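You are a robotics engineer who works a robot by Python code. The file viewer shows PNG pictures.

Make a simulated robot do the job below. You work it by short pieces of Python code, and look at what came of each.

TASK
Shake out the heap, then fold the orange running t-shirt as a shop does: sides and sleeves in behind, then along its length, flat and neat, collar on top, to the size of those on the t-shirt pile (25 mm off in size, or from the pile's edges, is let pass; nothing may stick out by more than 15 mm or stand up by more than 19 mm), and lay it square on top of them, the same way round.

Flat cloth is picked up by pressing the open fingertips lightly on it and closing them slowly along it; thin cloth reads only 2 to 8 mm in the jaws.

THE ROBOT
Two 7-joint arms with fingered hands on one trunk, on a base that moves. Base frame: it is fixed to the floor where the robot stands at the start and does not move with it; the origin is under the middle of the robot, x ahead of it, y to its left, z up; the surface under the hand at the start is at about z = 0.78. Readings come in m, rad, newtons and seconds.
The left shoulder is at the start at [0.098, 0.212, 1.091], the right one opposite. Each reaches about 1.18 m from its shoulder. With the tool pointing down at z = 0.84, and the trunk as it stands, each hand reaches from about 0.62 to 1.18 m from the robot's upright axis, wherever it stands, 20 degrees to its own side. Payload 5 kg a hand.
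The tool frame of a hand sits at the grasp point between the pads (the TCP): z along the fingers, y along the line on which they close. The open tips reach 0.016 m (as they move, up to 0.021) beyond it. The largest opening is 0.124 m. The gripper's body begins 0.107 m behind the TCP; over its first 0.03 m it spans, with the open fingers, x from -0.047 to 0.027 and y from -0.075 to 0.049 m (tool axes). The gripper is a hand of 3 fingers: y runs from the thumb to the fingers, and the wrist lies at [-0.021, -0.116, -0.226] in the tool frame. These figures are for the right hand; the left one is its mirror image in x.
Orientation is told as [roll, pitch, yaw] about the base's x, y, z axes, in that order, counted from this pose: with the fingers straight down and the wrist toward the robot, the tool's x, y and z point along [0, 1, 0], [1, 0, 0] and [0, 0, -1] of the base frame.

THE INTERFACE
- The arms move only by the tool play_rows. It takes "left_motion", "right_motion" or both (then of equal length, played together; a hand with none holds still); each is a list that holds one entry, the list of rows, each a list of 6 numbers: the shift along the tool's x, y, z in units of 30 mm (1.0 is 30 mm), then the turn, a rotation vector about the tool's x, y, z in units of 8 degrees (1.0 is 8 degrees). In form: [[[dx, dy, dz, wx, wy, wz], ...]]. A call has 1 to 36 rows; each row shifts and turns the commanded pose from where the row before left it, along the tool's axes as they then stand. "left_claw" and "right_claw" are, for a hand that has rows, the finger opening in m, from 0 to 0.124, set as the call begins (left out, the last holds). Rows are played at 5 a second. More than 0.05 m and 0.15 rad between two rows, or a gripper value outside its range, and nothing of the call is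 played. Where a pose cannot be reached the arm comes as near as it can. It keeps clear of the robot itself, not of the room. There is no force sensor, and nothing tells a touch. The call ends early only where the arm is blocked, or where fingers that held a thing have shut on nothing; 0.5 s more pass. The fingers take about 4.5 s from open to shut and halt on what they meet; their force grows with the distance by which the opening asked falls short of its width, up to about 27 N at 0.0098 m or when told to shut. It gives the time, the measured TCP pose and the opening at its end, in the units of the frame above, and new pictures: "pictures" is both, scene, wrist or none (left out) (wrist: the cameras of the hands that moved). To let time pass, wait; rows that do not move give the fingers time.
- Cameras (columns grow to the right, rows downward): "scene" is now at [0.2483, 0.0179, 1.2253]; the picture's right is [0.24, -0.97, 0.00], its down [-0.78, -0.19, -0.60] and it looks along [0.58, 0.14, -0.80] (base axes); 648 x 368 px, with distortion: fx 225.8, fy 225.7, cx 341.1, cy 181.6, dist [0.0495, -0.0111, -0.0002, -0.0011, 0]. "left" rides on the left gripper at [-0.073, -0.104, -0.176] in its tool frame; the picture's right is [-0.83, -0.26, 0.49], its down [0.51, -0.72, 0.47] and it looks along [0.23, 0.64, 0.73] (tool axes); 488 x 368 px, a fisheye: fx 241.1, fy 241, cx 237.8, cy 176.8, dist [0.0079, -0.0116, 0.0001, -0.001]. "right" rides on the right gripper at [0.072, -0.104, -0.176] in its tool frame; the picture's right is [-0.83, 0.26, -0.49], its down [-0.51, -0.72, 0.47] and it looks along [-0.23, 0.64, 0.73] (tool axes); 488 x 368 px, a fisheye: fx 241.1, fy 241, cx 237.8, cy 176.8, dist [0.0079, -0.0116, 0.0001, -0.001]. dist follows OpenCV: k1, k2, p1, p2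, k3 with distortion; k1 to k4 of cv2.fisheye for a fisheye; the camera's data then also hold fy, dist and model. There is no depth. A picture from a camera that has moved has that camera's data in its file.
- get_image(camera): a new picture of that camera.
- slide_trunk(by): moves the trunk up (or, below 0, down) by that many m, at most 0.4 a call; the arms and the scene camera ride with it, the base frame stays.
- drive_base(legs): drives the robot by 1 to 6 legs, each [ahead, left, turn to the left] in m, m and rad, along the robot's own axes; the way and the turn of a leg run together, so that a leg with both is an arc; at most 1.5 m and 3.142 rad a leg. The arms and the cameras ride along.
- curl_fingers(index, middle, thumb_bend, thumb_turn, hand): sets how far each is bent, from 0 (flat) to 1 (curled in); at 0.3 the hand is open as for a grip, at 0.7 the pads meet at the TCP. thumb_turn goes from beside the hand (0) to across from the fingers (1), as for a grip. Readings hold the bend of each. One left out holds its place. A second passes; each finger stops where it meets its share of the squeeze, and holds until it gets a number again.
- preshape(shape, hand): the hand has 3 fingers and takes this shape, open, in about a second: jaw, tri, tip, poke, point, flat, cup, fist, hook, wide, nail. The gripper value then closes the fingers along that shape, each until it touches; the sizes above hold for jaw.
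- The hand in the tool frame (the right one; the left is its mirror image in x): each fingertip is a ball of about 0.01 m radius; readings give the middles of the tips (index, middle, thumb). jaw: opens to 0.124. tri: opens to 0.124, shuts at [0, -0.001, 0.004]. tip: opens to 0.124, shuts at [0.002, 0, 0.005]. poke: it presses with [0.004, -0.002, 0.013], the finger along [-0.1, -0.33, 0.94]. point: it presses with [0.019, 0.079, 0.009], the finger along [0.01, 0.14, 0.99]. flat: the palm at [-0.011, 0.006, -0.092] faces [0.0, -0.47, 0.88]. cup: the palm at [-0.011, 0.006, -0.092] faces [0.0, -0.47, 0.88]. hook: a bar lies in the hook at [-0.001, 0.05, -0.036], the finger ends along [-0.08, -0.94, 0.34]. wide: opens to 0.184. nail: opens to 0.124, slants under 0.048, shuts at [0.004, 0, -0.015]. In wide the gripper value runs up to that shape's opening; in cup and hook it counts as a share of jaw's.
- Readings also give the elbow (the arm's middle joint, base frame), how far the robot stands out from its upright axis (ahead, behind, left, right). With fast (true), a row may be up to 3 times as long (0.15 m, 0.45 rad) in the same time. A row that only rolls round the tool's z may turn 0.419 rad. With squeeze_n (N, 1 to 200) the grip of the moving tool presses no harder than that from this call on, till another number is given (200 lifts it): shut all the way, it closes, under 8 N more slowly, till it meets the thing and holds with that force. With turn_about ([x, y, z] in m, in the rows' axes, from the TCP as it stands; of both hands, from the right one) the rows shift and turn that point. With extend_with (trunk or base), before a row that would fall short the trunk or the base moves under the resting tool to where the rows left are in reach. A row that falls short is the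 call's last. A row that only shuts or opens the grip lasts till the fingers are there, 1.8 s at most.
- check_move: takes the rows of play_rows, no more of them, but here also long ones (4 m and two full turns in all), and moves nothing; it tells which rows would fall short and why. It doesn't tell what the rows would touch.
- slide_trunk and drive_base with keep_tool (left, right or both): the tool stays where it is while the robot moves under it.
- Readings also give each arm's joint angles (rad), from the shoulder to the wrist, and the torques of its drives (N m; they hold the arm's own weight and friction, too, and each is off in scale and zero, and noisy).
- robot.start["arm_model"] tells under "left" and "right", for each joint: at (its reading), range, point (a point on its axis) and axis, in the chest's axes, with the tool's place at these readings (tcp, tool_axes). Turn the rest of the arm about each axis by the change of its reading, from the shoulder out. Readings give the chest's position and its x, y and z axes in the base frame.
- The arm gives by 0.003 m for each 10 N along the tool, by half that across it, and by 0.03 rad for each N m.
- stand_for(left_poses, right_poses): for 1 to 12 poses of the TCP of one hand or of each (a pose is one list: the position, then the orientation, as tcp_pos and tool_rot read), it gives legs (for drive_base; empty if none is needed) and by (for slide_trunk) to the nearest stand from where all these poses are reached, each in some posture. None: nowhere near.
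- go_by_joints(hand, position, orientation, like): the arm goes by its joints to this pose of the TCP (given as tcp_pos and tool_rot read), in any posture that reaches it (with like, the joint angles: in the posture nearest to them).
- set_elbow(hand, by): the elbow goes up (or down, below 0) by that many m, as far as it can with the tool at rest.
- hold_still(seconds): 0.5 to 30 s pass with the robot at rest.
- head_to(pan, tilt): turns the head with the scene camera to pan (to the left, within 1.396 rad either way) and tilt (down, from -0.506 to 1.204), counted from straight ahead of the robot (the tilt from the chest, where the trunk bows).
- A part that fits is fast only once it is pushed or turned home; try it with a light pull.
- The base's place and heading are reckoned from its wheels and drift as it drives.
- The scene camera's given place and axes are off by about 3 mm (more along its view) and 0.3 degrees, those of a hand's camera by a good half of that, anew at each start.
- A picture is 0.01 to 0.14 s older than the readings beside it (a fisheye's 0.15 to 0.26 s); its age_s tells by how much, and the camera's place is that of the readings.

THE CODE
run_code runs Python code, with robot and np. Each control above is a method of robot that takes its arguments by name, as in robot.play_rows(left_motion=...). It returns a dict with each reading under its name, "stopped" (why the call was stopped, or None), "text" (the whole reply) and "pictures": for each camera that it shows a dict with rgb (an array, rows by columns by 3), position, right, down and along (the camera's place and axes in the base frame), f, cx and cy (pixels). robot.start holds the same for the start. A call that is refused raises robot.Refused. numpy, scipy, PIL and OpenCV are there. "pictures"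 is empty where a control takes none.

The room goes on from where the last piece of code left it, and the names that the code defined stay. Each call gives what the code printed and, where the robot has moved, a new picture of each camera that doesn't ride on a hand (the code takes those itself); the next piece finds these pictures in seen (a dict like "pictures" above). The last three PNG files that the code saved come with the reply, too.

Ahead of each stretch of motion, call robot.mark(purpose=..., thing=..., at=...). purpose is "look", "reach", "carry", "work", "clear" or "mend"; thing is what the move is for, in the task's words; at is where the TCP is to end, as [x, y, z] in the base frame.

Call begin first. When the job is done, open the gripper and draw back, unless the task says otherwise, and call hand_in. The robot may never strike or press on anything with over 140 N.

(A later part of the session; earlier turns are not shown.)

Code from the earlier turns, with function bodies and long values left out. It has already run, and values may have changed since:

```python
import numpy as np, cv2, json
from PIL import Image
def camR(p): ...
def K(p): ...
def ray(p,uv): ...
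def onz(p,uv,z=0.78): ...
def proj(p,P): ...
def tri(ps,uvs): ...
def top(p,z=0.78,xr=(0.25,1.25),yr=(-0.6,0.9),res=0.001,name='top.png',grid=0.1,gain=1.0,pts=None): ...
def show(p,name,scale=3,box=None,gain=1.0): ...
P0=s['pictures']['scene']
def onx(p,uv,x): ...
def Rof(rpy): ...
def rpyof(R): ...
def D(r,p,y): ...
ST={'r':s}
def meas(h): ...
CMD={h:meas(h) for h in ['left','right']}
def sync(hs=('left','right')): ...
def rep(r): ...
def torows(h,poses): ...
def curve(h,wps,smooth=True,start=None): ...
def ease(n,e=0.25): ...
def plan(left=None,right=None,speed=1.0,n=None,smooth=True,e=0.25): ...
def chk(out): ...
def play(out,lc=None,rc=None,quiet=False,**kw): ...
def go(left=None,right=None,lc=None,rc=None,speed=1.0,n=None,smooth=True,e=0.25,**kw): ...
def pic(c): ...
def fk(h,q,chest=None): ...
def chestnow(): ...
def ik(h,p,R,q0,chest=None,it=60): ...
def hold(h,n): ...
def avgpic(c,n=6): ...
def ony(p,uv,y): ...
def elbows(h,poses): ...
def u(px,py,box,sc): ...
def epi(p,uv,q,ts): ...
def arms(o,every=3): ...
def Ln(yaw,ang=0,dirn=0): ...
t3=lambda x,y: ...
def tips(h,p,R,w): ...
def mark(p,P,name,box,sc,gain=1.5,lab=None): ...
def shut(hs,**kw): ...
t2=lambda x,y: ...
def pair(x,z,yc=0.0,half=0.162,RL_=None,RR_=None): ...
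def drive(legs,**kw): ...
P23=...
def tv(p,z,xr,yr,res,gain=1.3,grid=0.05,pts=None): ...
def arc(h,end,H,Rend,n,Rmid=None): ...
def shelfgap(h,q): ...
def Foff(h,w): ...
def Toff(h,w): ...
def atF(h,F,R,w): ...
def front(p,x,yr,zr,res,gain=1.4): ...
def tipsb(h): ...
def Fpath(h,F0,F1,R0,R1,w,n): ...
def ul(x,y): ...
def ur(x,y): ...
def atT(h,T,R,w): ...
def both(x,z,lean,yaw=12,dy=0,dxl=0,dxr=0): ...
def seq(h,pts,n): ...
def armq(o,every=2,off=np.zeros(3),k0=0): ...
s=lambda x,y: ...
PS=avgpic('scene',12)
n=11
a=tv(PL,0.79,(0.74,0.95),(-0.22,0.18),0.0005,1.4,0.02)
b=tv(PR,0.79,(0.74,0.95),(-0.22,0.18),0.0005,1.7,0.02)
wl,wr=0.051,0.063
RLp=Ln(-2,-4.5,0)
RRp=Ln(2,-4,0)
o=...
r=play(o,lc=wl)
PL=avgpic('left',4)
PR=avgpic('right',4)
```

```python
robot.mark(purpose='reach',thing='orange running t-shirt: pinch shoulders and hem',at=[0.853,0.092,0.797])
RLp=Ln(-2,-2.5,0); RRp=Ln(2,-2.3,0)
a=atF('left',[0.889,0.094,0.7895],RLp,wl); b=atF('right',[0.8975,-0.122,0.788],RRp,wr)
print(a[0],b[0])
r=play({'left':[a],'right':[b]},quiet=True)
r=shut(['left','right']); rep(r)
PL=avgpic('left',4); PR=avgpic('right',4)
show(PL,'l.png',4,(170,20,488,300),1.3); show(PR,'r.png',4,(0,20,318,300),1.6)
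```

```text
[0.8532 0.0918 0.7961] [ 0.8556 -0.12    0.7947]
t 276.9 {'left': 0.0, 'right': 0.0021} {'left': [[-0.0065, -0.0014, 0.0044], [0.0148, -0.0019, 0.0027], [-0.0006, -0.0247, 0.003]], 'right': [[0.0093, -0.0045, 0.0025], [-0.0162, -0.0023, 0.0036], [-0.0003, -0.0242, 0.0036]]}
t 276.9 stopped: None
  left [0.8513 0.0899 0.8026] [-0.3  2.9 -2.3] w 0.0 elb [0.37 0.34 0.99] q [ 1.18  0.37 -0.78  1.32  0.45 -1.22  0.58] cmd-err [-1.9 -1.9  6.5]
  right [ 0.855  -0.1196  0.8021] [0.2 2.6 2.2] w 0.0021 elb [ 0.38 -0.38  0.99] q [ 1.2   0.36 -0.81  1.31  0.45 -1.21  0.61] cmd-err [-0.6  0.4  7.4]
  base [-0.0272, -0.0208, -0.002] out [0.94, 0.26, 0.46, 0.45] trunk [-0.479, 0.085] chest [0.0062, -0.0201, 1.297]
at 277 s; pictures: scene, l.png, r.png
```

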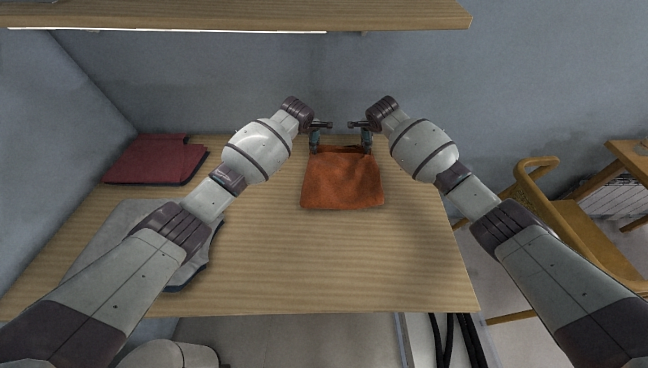

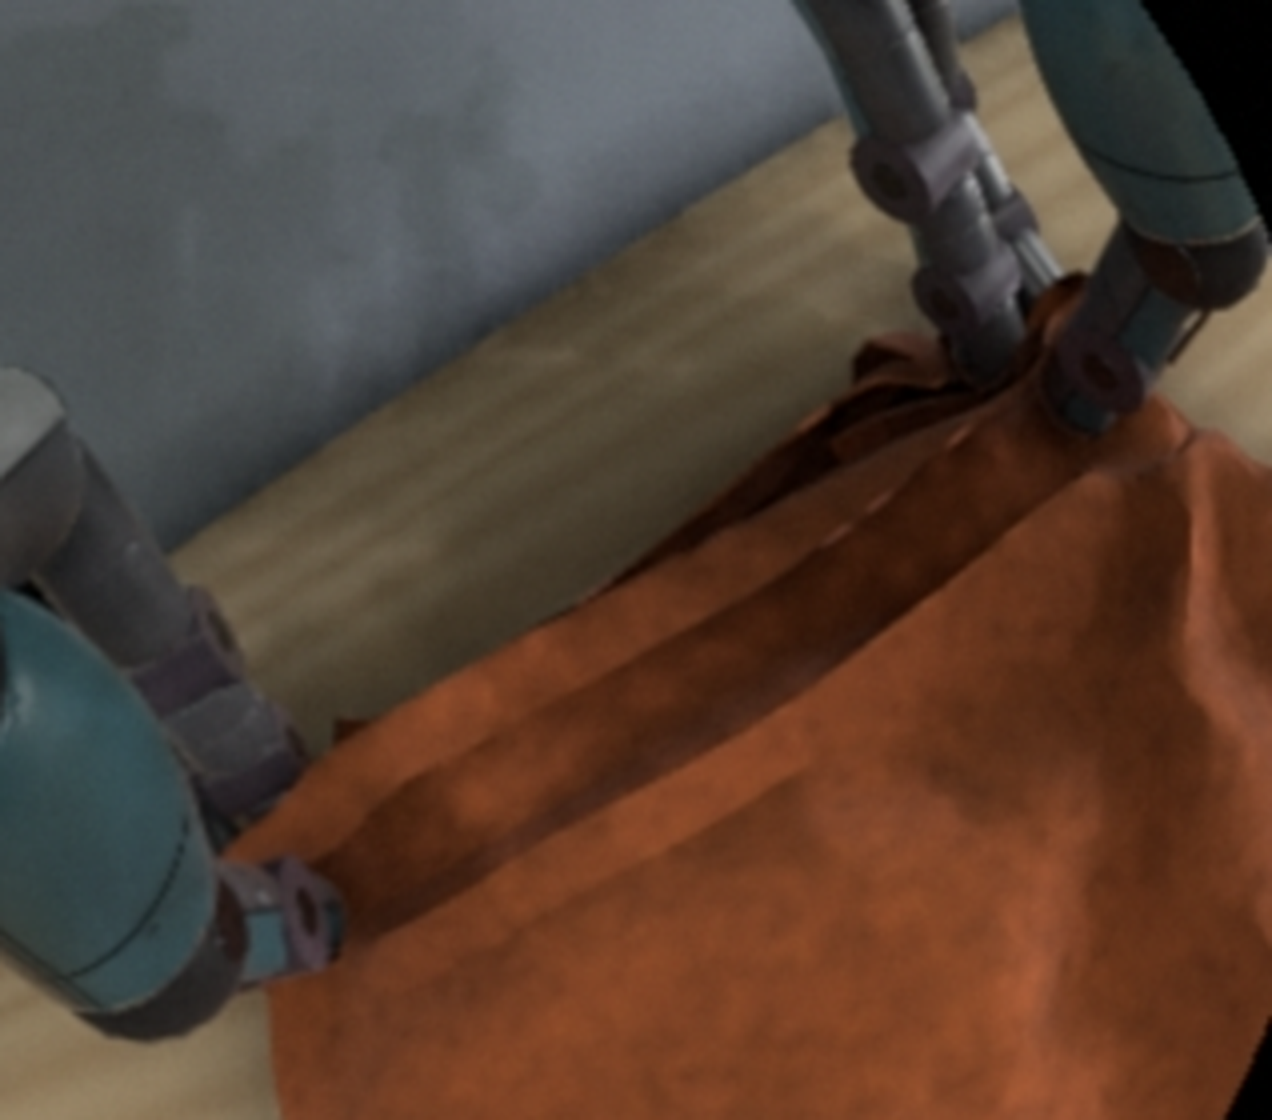

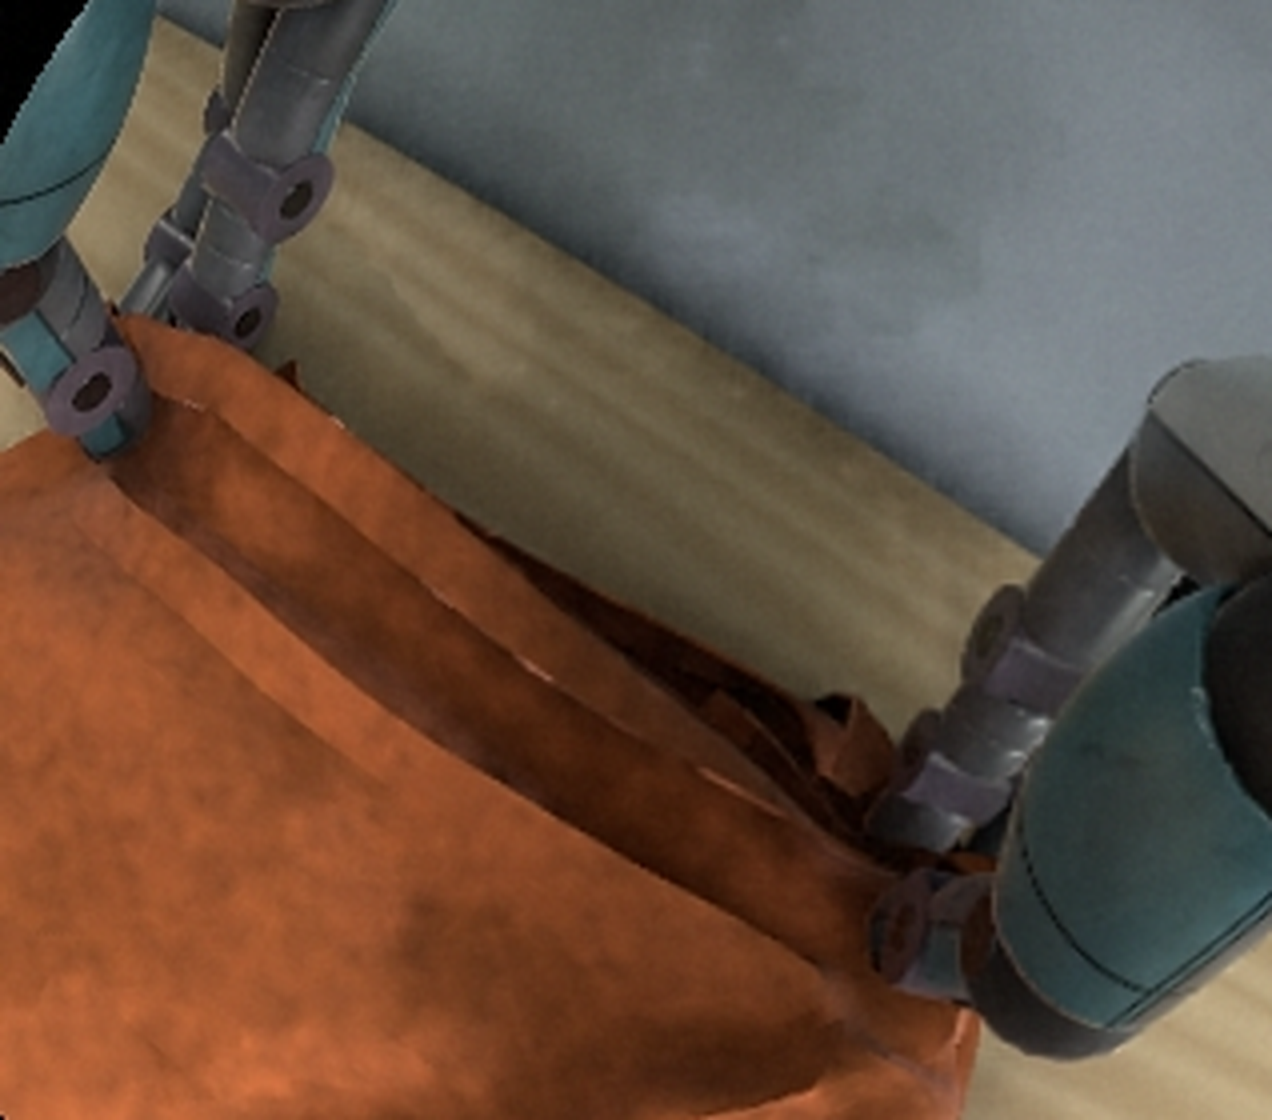

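```python
robot.mark(purpose='carry',thing='orange running t-shirt, folded',at=[0.83,0.09,0.86])
pl0=CMD['left'][0]; pr0=CMD['right'][0]
r=go(left=[(pl0+np.array([-0.002,-0.002,0.025]),None),(pl0+np.array([-0.025,-0.002,0.07]),Ln(-3,8,0))],right=[(pr0+np.array([-0.002,0,0.025]),None),(pr0+np.array([-0.025,0,0.07]),Ln(3,8,0))],n=7)
for h in ('left','right'): print(h,r[h+'_fingertips'])
PL=avgpic('left',4); PR=avgpic('right',4); PS=avgpic('scene',4)
show(PL,'l.png',4,(170,20,488,300),1.3); show(PR,'r.png',4,(0,20,318,300),1.6); show(PS,'s.png',8,(280,110,410,225),1.4)
```

```text
t 279.6 stopped: None
  left [0.8291 0.0887 0.8663] [ 0.4 -8.1 -3.2] w 0.0 elb [0.34 0.38 0.98] q [ 1.13  0.46 -0.77  1.6   0.33 -1.22  0.69] cmd-err [ 0.9 -1.1  0.2]
  right [ 0.8311 -0.1197  0.8645] [-0.3 -8.   3. ] w 0.0005 elb [ 0.35 -0.42  0.98] q [ 1.14  0.45 -0.8   1.58  0.33 -1.22  0.71] cmd-err [ 0.5  0.3 -0.2]
  base [-0.0272, -0.0208, -0.002] out [0.91, 0.26, 0.5, 0.5] trunk [-0.479, 0.085] chest [0.0098, -0.0197, 1.2961]
left [[-0.0068, 0.0, 0.0037], [0.0152, -0.0006, 0.0028], [-0.0003, -0.0219, 0.0033]]
right [[0.0094, -0.0022, 0.0029], [-0.0162, -0.0023, 0.0036], [0.0003, -0.0225, 0.0038]]
at 280 s; pictures: scene, l.png, r.png, s.png
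```

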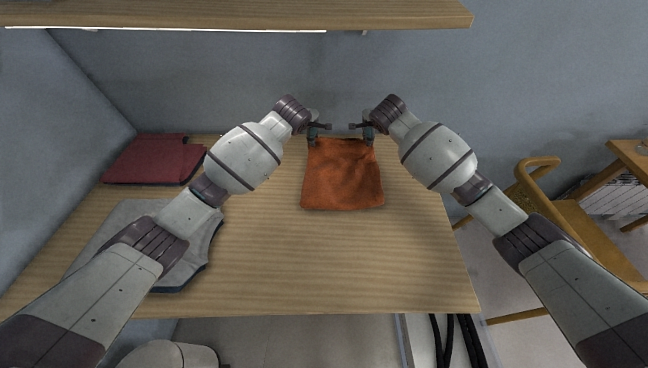

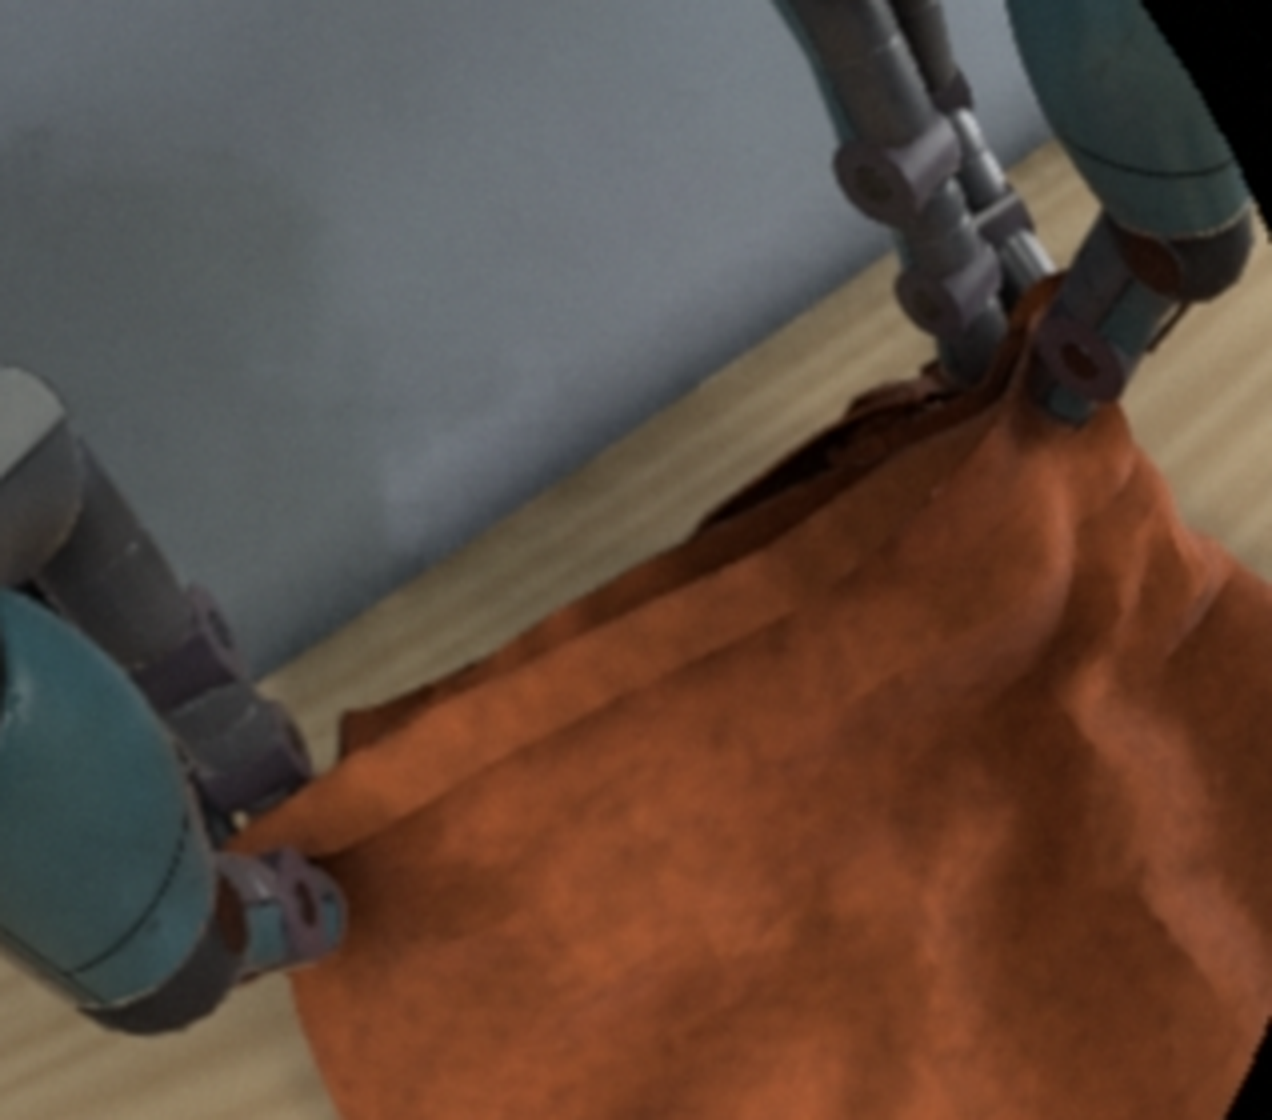

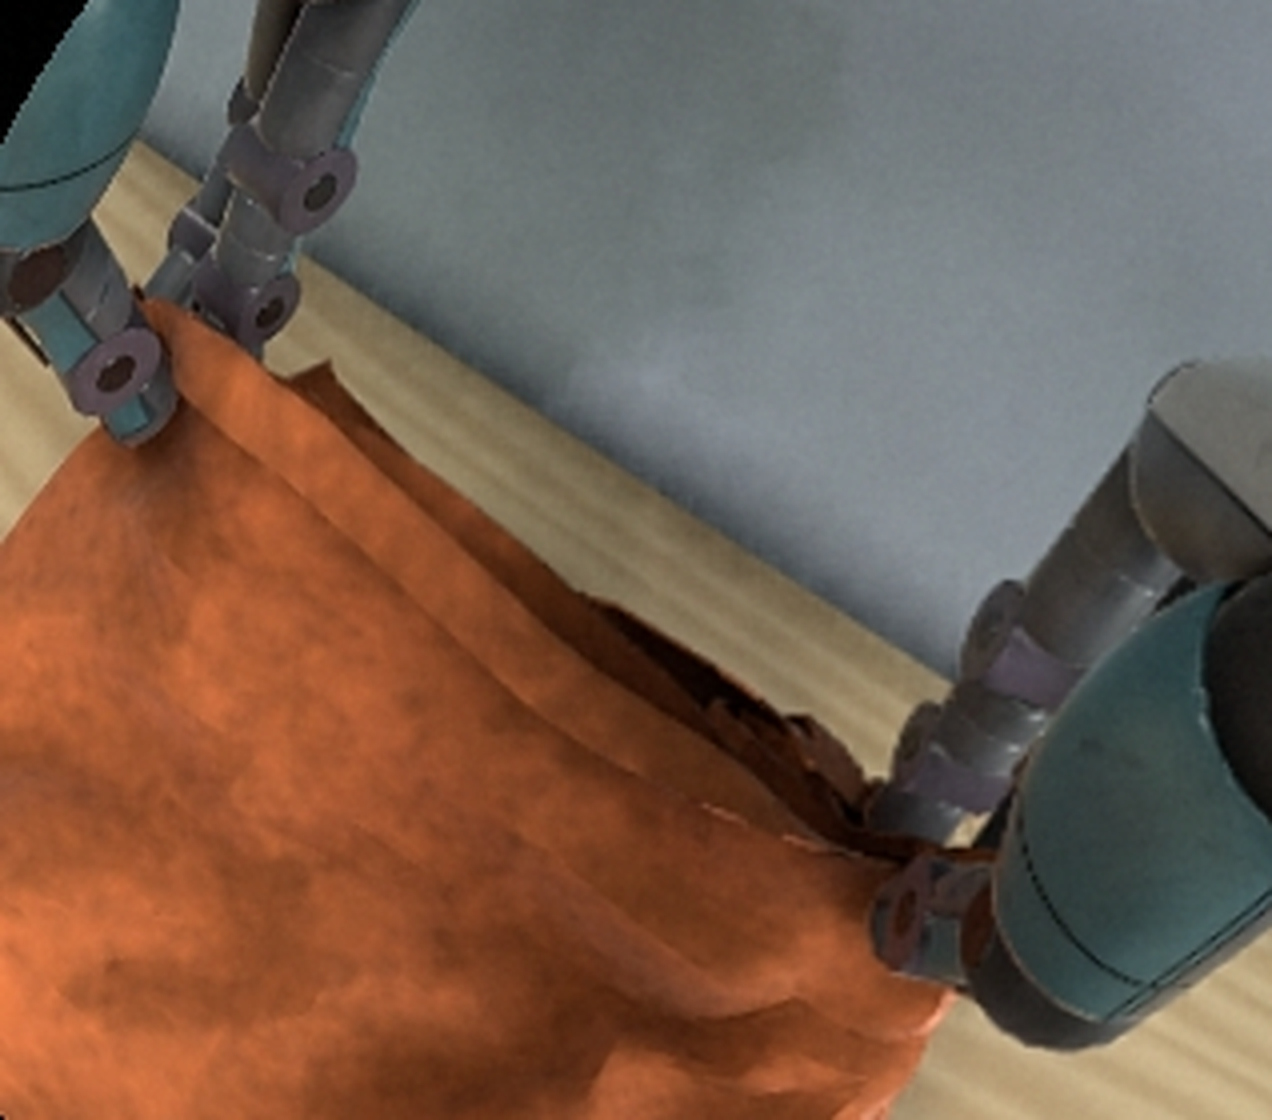

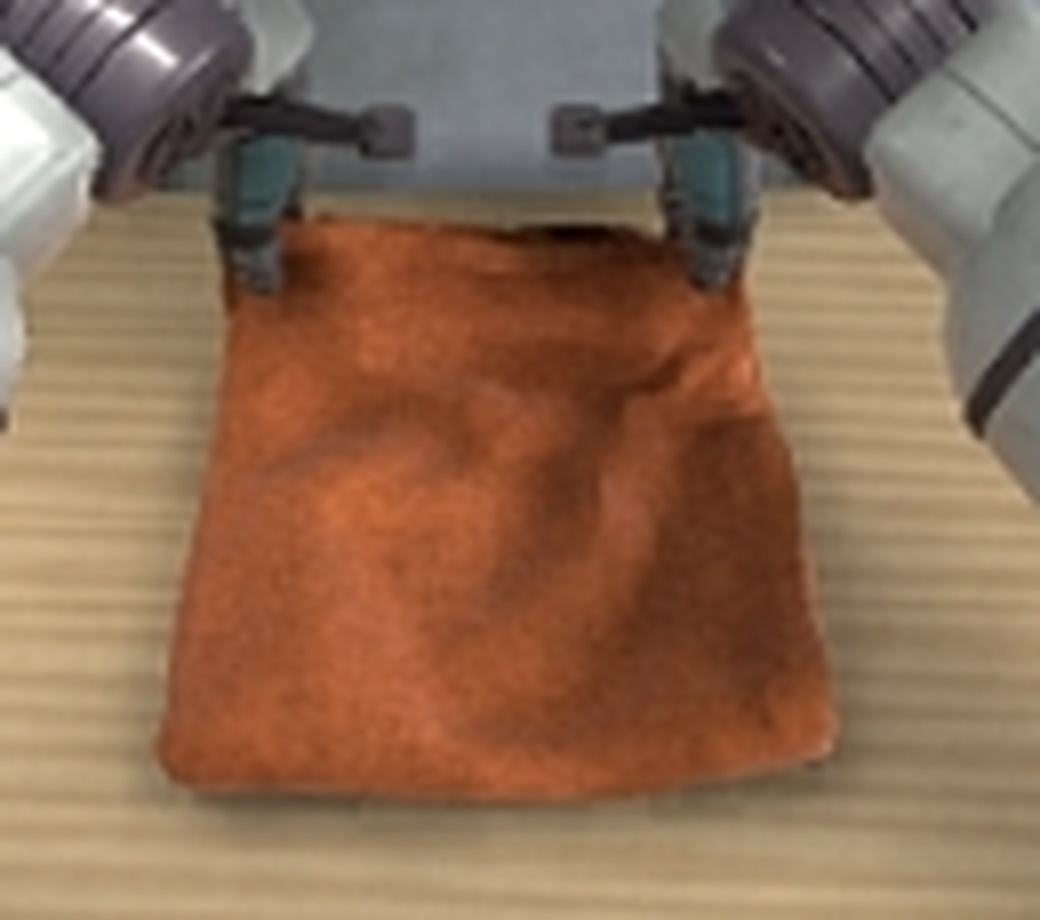

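```python
print('L tip',tri([PL,PR],[(170+345/4,20+712/4),(328/4,20+360/4)]))
def Rz(a): a=np.radians(a); return np.array([[np.cos(a),-np.sin(a),0],[np.sin(a),np.cos(a),0],[0,0,1]])
B=np.array(list(ST['r']['robot x, y, heading'][:2])+[0])
sp=0.209
def pair(cx,cy,z,az,lean,yl,yr,sp=sp):
    d=Rz(az)@np.array([0,sp/2,0]); c=np.array([cx,cy,z])
    return (c+d,Ln(yl,lean,yl)),(c-d,Ln(yr,lean,yr))
WL=[pair(0.765,-0.016,0.935,0,22,-4,4),pair(0.69,-0.016,1.015,0,35,-5,5),pair(0.65,-0.016,1.08,0,43,-6,6),pair(0.645,-0.016,1.14,0,46,-6,6)]
oL=plan(left=[a for a,b in WL],right=[b for a,b in WL],speed=0.6)
def sim(psi,db,W,verbose=True):
    Q=Rz(psi); db=np.array(db,float)
    f=lambda p_:(Q@(np.array(p_)-B))+B+db      # present frame -> after the drive
    g=lambda p_:Q.T@(np.array(p_)-B-db)+B
    oa={h:list(oL[h])+seq(h,[oL[h][-1]]+[(g(w_[k][0]),Q.T@w_[k][1]) for w_ in W],4) for k,h in enumerate(['left','right'])}
    qs={h:np.array(ST['r'][h+'_joint angles']) for h in oa}; n0=len(oL['left'])
    for i in range(len(oa['left'])):
        line='%2d'%i
        for h in oa:
            p_,R_=oa[h][i]; qs[h],e=ik(h,np.array(p_),R_,qs[h]); P=fk(h,qs[h])[2]
            if i>=n0: P=np.array([f(x) for x in P])
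            pts=np.concatenate([np.linspace(P[3],P[4],6),np.linspace(P[4],P[5],12)])
            rad=np.concatenate([np.full(6,0.07),[0.06,0.07,0.08,0.085,0.085,0.085,0.08,0.075,0.06,0.05,0.05,0.055]])
            sg=(np.sqrt(np.maximum(0.655-pts[:,0],0)**2+(np.maximum(1.280-pts[:,2],0)+np.maximum(pts[:,2]-1.303,0))**2)-rad).min()
            line+=' | %s wr%s el%s q%s e%.3f sh%.2f'%(h[0],P[5].round(2),P[3].round(2),qs[h].round(1),e,sg)
        if verbose and (i%2==0 or i==len(oa['left'])-1): print(line)
    return oa
WP=[pair(0.462,0.72,1.14,90,50,75,82),pair(0.462,0.70,1.08,90,48,75,82),pair(0.462,0.57,0.96,90,38,75,84),pair(0.462,0.42,0.83,90,25,78,86),pair(0.462,0.33,0.825,90,15,78,86)]
oa=sim(58,[0,-0.03,0],WP); c=chk(oa)
```

```text
L tip (array([0.846 , 0.062 , 0.8656]), [0.0010394528313305378, 0.0010394528313305482])
 0 | l wr[0.67 0.12 1.08] el[0.34 0.39 0.98] q[ 1.1  0.5 -0.8  1.6  0.3 -1.2  0.7] e0.000 sh0.15 | r wr[ 0.68 -0.15  1.08] el[ 0.34 -0.42  0.98] q[ 1.1  0.5 -0.8  1.6  0.3 -1.2  0.7] e0.000 sh0.15
 2 | l wr[0.63 0.12 1.09] el[0.32 0.41 0.97] q[ 1.1  0.5 -0.8  1.8  0.2 -1.2  0.8] e0.000 sh0.14 | r wr[ 0.64 -0.15  1.09] el[ 0.32 -0.44  0.98] q[ 1.1  0.5 -0.8  1.8  0.2 -1.2  0.8] e0.000 sh0.14
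 4 | l wr[0.58 0.12 1.1 ] el[0.29 0.43 0.96] q[ 1.   0.6 -0.7  1.9  0.1 -1.2  0.8] e0.000 sh0.14 | r wr[ 0.58 -0.15  1.1 ] el[ 0.3  -0.47  0.97] q[ 1.   0.6 -0.8  1.9  0.1 -1.2  0.8] e0.000 sh0.14
 6 | l wr[0.53 0.13 1.11] el[0.27 0.45 0.96] q[ 1.   0.6 -0.7  2.1  0.1 -1.2  0.9] e0.000 sh0.15 | r wr[ 0.53 -0.16  1.11] el[ 0.27 -0.49  0.96] q[ 1.   0.6 -0.8  2.1  0.1 -1.2  0.9] e0.000 sh0.15
 8 | l wr[0.49 0.13 1.13] el[0.25 0.46 0.96] q[ 0.9  0.6 -0.7  2.2 -0.  -1.2  0.9] e0.000 sh0.17 | r wr[ 0.49 -0.16  1.13] el[ 0.25 -0.5   0.96] q[ 0.9  0.6 -0.7  2.2 -0.  -1.2  0.9] e0.000 sh0.17
10 | l wr[0.45 0.13 1.14] el[0.23 0.47 0.96] q[ 0.9  0.7 -0.7  2.3 -0.1 -1.2  0.9] e0.000 sh0.19 | r wr[ 0.45 -0.16  1.14] el[ 0.24 -0.51  0.96] q[ 0.9  0.7 -0.7  2.3 -0.1 -1.2  0.9] e0.000 sh0.19
12 | l wr[0.42 0.13 1.16] el[0.23 0.48 0.96] q[ 0.9  0.7 -0.7  2.4 -0.1 -1.2  0.9] e0.000 sh0.21 | r wr[ 0.42 -0.17  1.16] el[ 0.24 -0.52  0.97] q[ 0.9  0.7 -0.7  2.4 -0.1 -1.2  0.9] e0.000 sh0.21
14 | l wr[0.41 0.13 1.2 ] el[0.24 0.48 0.97] q[ 0.9  0.7 -0.6  2.4 -0.1 -1.3  0.9] e0.000 sh0.21 | r wr[ 0.41 -0.17  1.2 ] el[ 0.25 -0.52  0.98] q[ 0.9  0.7 -0.7  2.4 -0.1 -1.3  0.9] e0.000 sh0.21
16 | l wr[0.41 0.14 1.21] el[0.25 0.48 0.98] q[ 0.9  0.7 -0.6  2.4 -0.1 -1.3  0.9] e0.000 sh0.20 | r wr[ 0.41 -0.17  1.21] el[ 0.26 -0.52  0.98] q[ 1.   0.7 -0.7  2.4 -0.1 -1.3  0.9] e0.000 sh0.20
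18 | l wr[0.17 0.44 1.21] el[-0.2   0.46  0.96] q[ 1.   0.5 -0.7  2.2 -0.3 -1.4  0.9] e0.000 sh0.44 | r wr[0.44 0.35 1.2 ] el[ 0.57 -0.03  1.02] q[ 1.1  0.7 -0.7  2.   0.1 -0.9  0.8] e0.000 sh0.13
20 | l wr[0.27 0.49 1.2 ] el[-0.11  0.46  0.97] q[ 1.2  0.3 -0.7  1.9 -0.5 -1.4  1. ] e0.000 sh0.34 | r wr[0.55 0.47 1.2 ] el[0.58 0.05 1.08] q[ 1.4  0.6 -0.9  1.6  0.4 -0.5  0.7] e0.000 sh0.07
22 | l wr[0.27 0.48 1.17] el[-0.12  0.45  0.96] q[ 1.1  0.3 -0.8  1.9 -0.5 -1.4  1. ] e0.000 sh0.34 | r wr[0.55 0.46 1.17] el[0.58 0.03 1.07] q[ 1.3  0.6 -0.9  1.6  0.4 -0.4  0.7] e0.000 sh0.09
24 | l wr[0.27 0.47 1.15] el[-0.12  0.44  0.95] q[ 1.1  0.3 -0.8  1.9 -0.6 -1.4  1. ] e0.000 sh0.35 | r wr[0.55 0.45 1.15] el[0.58 0.02 1.06] q[ 1.3  0.6 -0.8  1.6  0.3 -0.4  0.7] e0.000 sh0.11
26 | l wr[0.28 0.41 1.11] el[-0.12  0.41  0.92] q[ 1.   0.3 -0.8  2.  -0.6 -1.5  1. ] e0.000 sh0.36 | r wr[0.56 0.4  1.11] el[ 0.59 -0.04  1.05] q[ 1.2  0.8 -0.9  1.7  0.4 -0.4  0.7] e0.000 sh0.13
28 | l wr[0.28 0.35 1.07] el[-0.13  0.37  0.89] q[ 0.9  0.3 -0.9  2.  -0.6 -1.5  1.1] e0.000 sh0.38 | r wr[0.56 0.34 1.07] el[ 0.6  -0.1   1.05] q[ 1.1  0.9 -0.9  1.8  0.4 -0.4  0.7] e0.000 sh0.15
30 | l wr[0.29 0.29 1.03] el[-0.12  0.32  0.86] q[ 0.8  0.2 -0.9  2.  -0.7 -1.6  1.1] e0.000 sh0.39 | r wr[0.57 0.28 1.03] el[ 0.61 -0.16  1.07] q[ 1.   1.  -0.9  1.9  0.5 -0.4  0.7] e0.000 sh0.15
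32 | l wr[0.3  0.23 0.99] el[-0.12  0.26  0.84] q[ 0.7  0.1 -1.   2.  -0.7 -1.7  1.2] e0.000 sh0.41 | r wr[0.57 0.22 0.99] el[ 0.61 -0.21  1.09] q[ 0.9  1.1 -1.   1.9  0.5 -0.4  0.7] e0.000 sh0.13
34 | l wr[0.3 0.2 1. ] el[-0.11  0.24  0.83] q[ 0.7  0.1 -1.   2.  -0.7 -1.8  1.1] e0.000 sh0.40 | r wr[0.57 0.19 1.  ] el[ 0.61 -0.24  1.12] q[ 1.   1.2 -1.   2.   0.6 -0.4  0.6] e0.000 sh0.09
36 | l wr[0.3  0.17 1.01] el[-0.1   0.21  0.83] q[ 0.6  0.  -1.   2.  -0.7 -1.8  1.1] e0.000 sh0.39 | r wr[0.58 0.16 1.01] el[ 0.62 -0.26  1.15] q[ 1.   1.3 -1.1  2.   0.6 -0.4  0.6] e0.000 sh0.06
CHECK 37 rows: every row is in reach
left fingertips at the last pose, as now bent (base frame): [[0.503, -0.152, 0.821], [0.494, -0.132, 0.822], [0.48, -0.153, 0.816]]
right fingertips at the last pose, as now bent (base frame): [[0.605, -0.315, 0.822], [0.617, -0.337, 0.822], [0.591, -0.332, 0.816]]
at 280 s; pictures: scene
```

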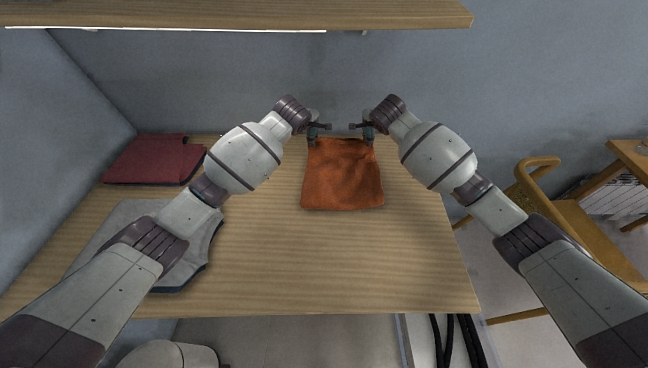

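```python
robot.mark(purpose='carry',thing='orange running t-shirt, folded',at=[0.645,0.089,1.14])
r=play(oL)
PL=avgpic('left',4); PR=avgpic('right',4); PS=avgpic('scene',4)
show(PL,'l.png',2.4,None,1.3); show(PR,'r.png',2.4,None,1.4); show(PS,'s.png',6,(250,70,440,230),1.4)
```

```text
t 283.9 stopped: None
  left [0.6458 0.0877 1.1397] [  0.1 -45.8  -6. ] w 0.0 elb [0.26 0.48 0.98] q [ 0.94  0.68 -0.64  2.43 -0.09 -1.3   0.89] cmd-err [ 0.8 -0.8 -0.3]
  right [ 0.6455 -0.1206  1.1398] [ -0.4 -46.1   6.3] w 0.0003 elb [ 0.26 -0.52  0.98] q [ 0.98  0.69 -0.69  2.42 -0.1  -1.31  0.92] cmd-err [ 0.5 -0.1 -0.2]
  base [-0.0272, -0.0208, -0.002] out [0.7, 0.26, 0.59, 0.59] trunk [-0.479, 0.085] chest [0.0097, -0.0198, 1.297]
at 284 s; pictures: scene, l.png, r.png, s.png
```

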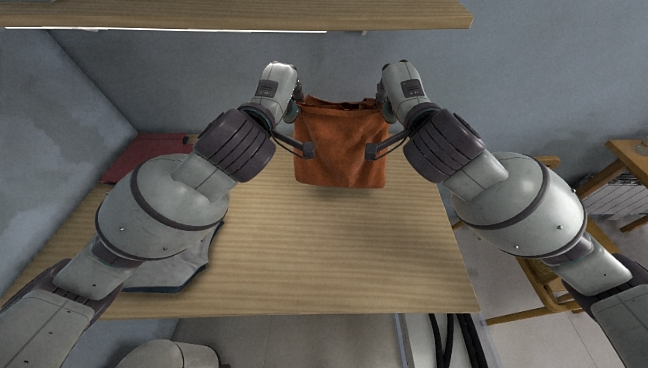

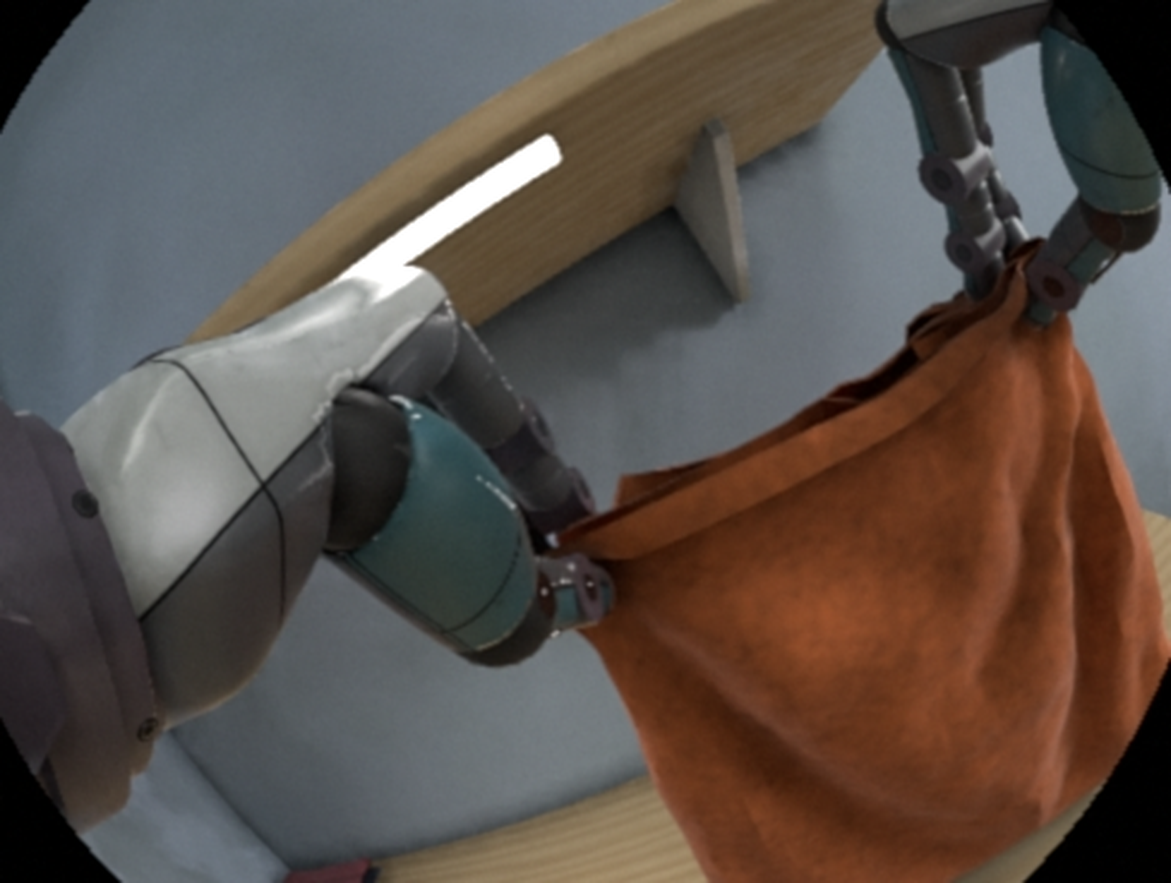

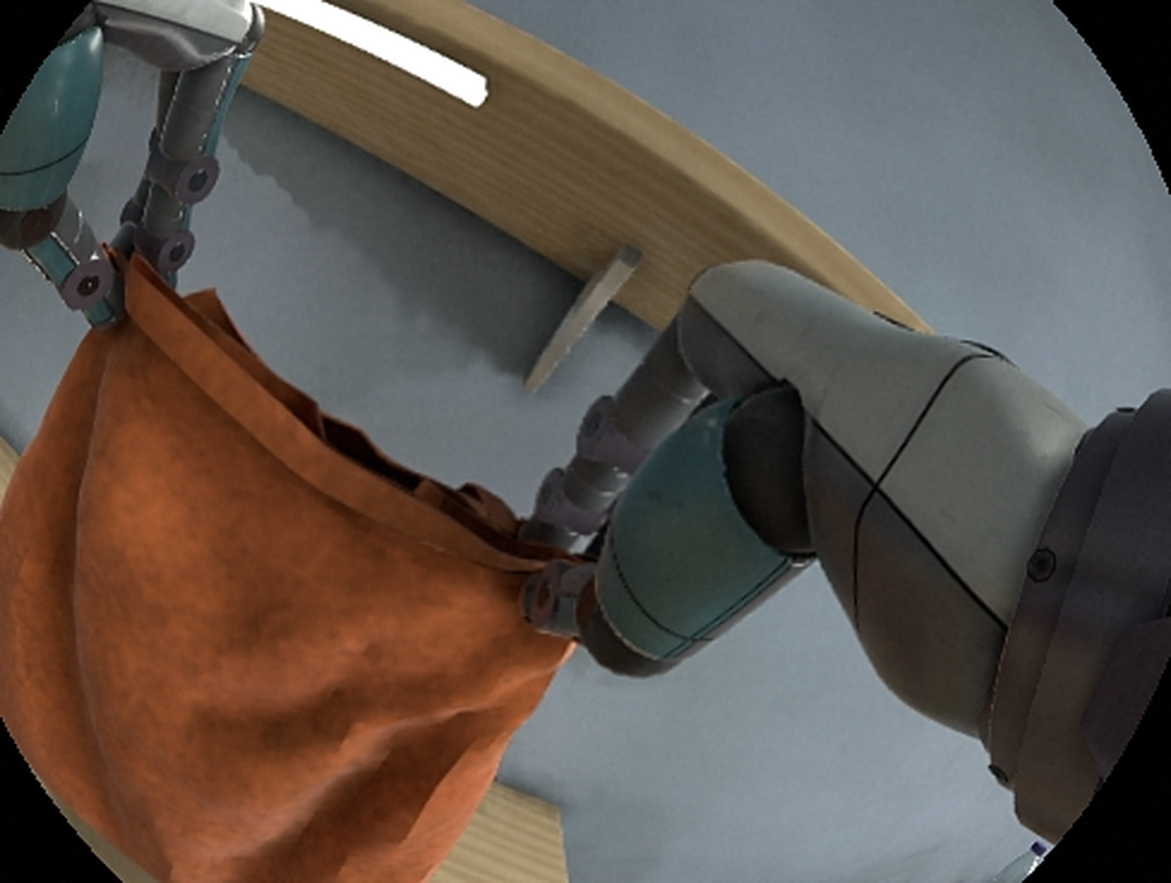

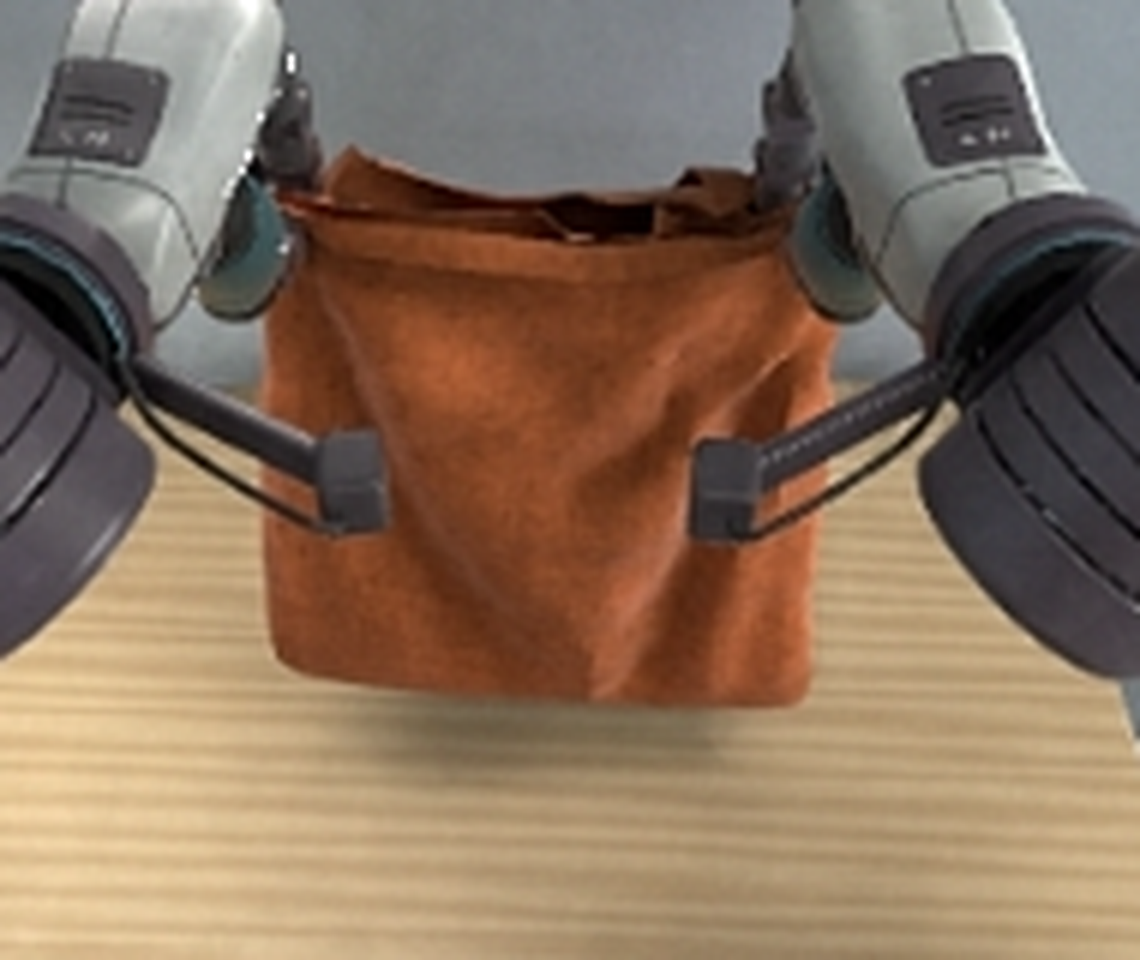

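```python
PS=avgpic('scene',8)
print(onx(PS,[(250+275/6,70+660/6),(250+600/6,70+703/6),(250+805/6,70+700/6),(250+265/6,70+500/6),(250+828/6,70+440/6)],0.635).round(3))
print('belly tip',tri([PS,PL],[(250+598/6,70+698/6),(1043/2.4,820/2.4)]), tri([PR,PL],[(170/2.4,878/2.4),(1043/2.4,820/2.4)]))
Image.fromarray(np.hstack([front(PS,0.635,(-0.2,0.17),(0.8,1.2),0.0008),front(PL,0.635,(-0.2,0.17),(0.8,1.2),0.0008),front(PR,0.635,(-0.2,0.17),(0.8,1.2),0.0008)])).save('f.png')
Image.fromarray(np.hstack([tv(P23,0.803,(0.28,0.66),(0.3,0.78),0.0007,1.3,0.02),tv(P0,0.803,(0.28,0.66),(0.3,0.78),0.0007,1.3,0.02)])).save('top.png')
```

```text
[[ 0.635  0.131  0.851]
 [ 0.635 -0.052  0.811]
 [ 0.635 -0.171  0.813]
 [ 0.635  0.117  0.975]
 [ 0.635 -0.151  1.013]]
belly tip (array([ 0.6406, -0.0531,  0.8131]), [0.004029873938385514, 0.004029873938385574]) (array([ 0.6107, -0.0417,  0.8718]), [0.0012738162719636281, 0.0012738162719637316])
at 287 s; pictures: f.png, top.png
```

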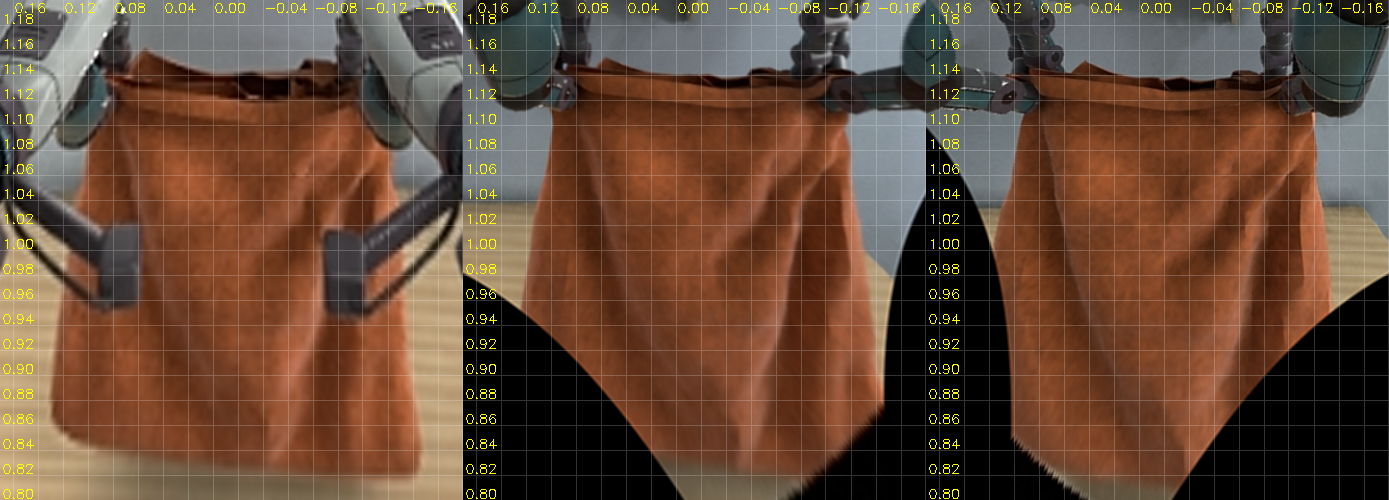

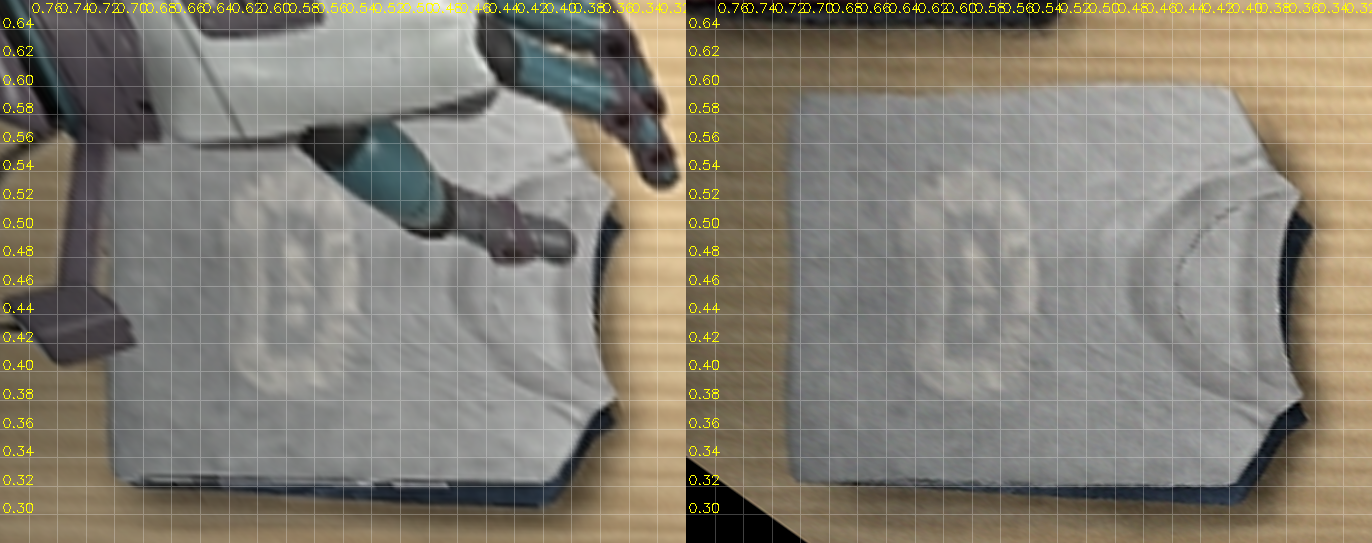

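```python
robot.mark(purpose='carry',thing='orange running t-shirt, folded, to the t-shirt pile',at=[0.354,0.72,1.15])
a,b=pair(0.646,-0.016,1.155,0,48,-6,6,0.216)
r=go(left=[a],right=[b],n=2,quiet=True)
r=drive([[0.0,0.0,np.radians(61)]])
PS=avgpic('scene',6); PL=avgpic('left',3); PR=avgpic('right',3)
show(PL,'l.png',2.4,None,1.3); show(PR,'r.png',2.4,None,1.4); show(PS,'s.png',2.2,None,1.3)
```

```text
t 291.0 stopped: None
  left [0.1874 0.6312 1.1545] [ -0.4 -48.1  56.4] w 0.0 elb [-0.34  0.47  0.98] q [ 0.94  0.69 -0.62  2.44 -0.1  -1.27  0.9 ] cmd-err [0. 0. 0.]
  right [0.3774 0.5304 1.1543] [  0.  -47.8  68. ] w 0.0003 elb [0.55 0.01 0.99] q [ 0.98  0.69 -0.67  2.43 -0.11 -1.3   0.92] cmd-err [0. 0. 0.]
  base [-0.0292, -0.0198, 1.083] out [0.7, 0.26, 0.59, 0.59] trunk [-0.479, 0.084] chest [-0.012, 0.0158, 1.297]
at 291 s; pictures: scene, l.png, r.png, s.png
```

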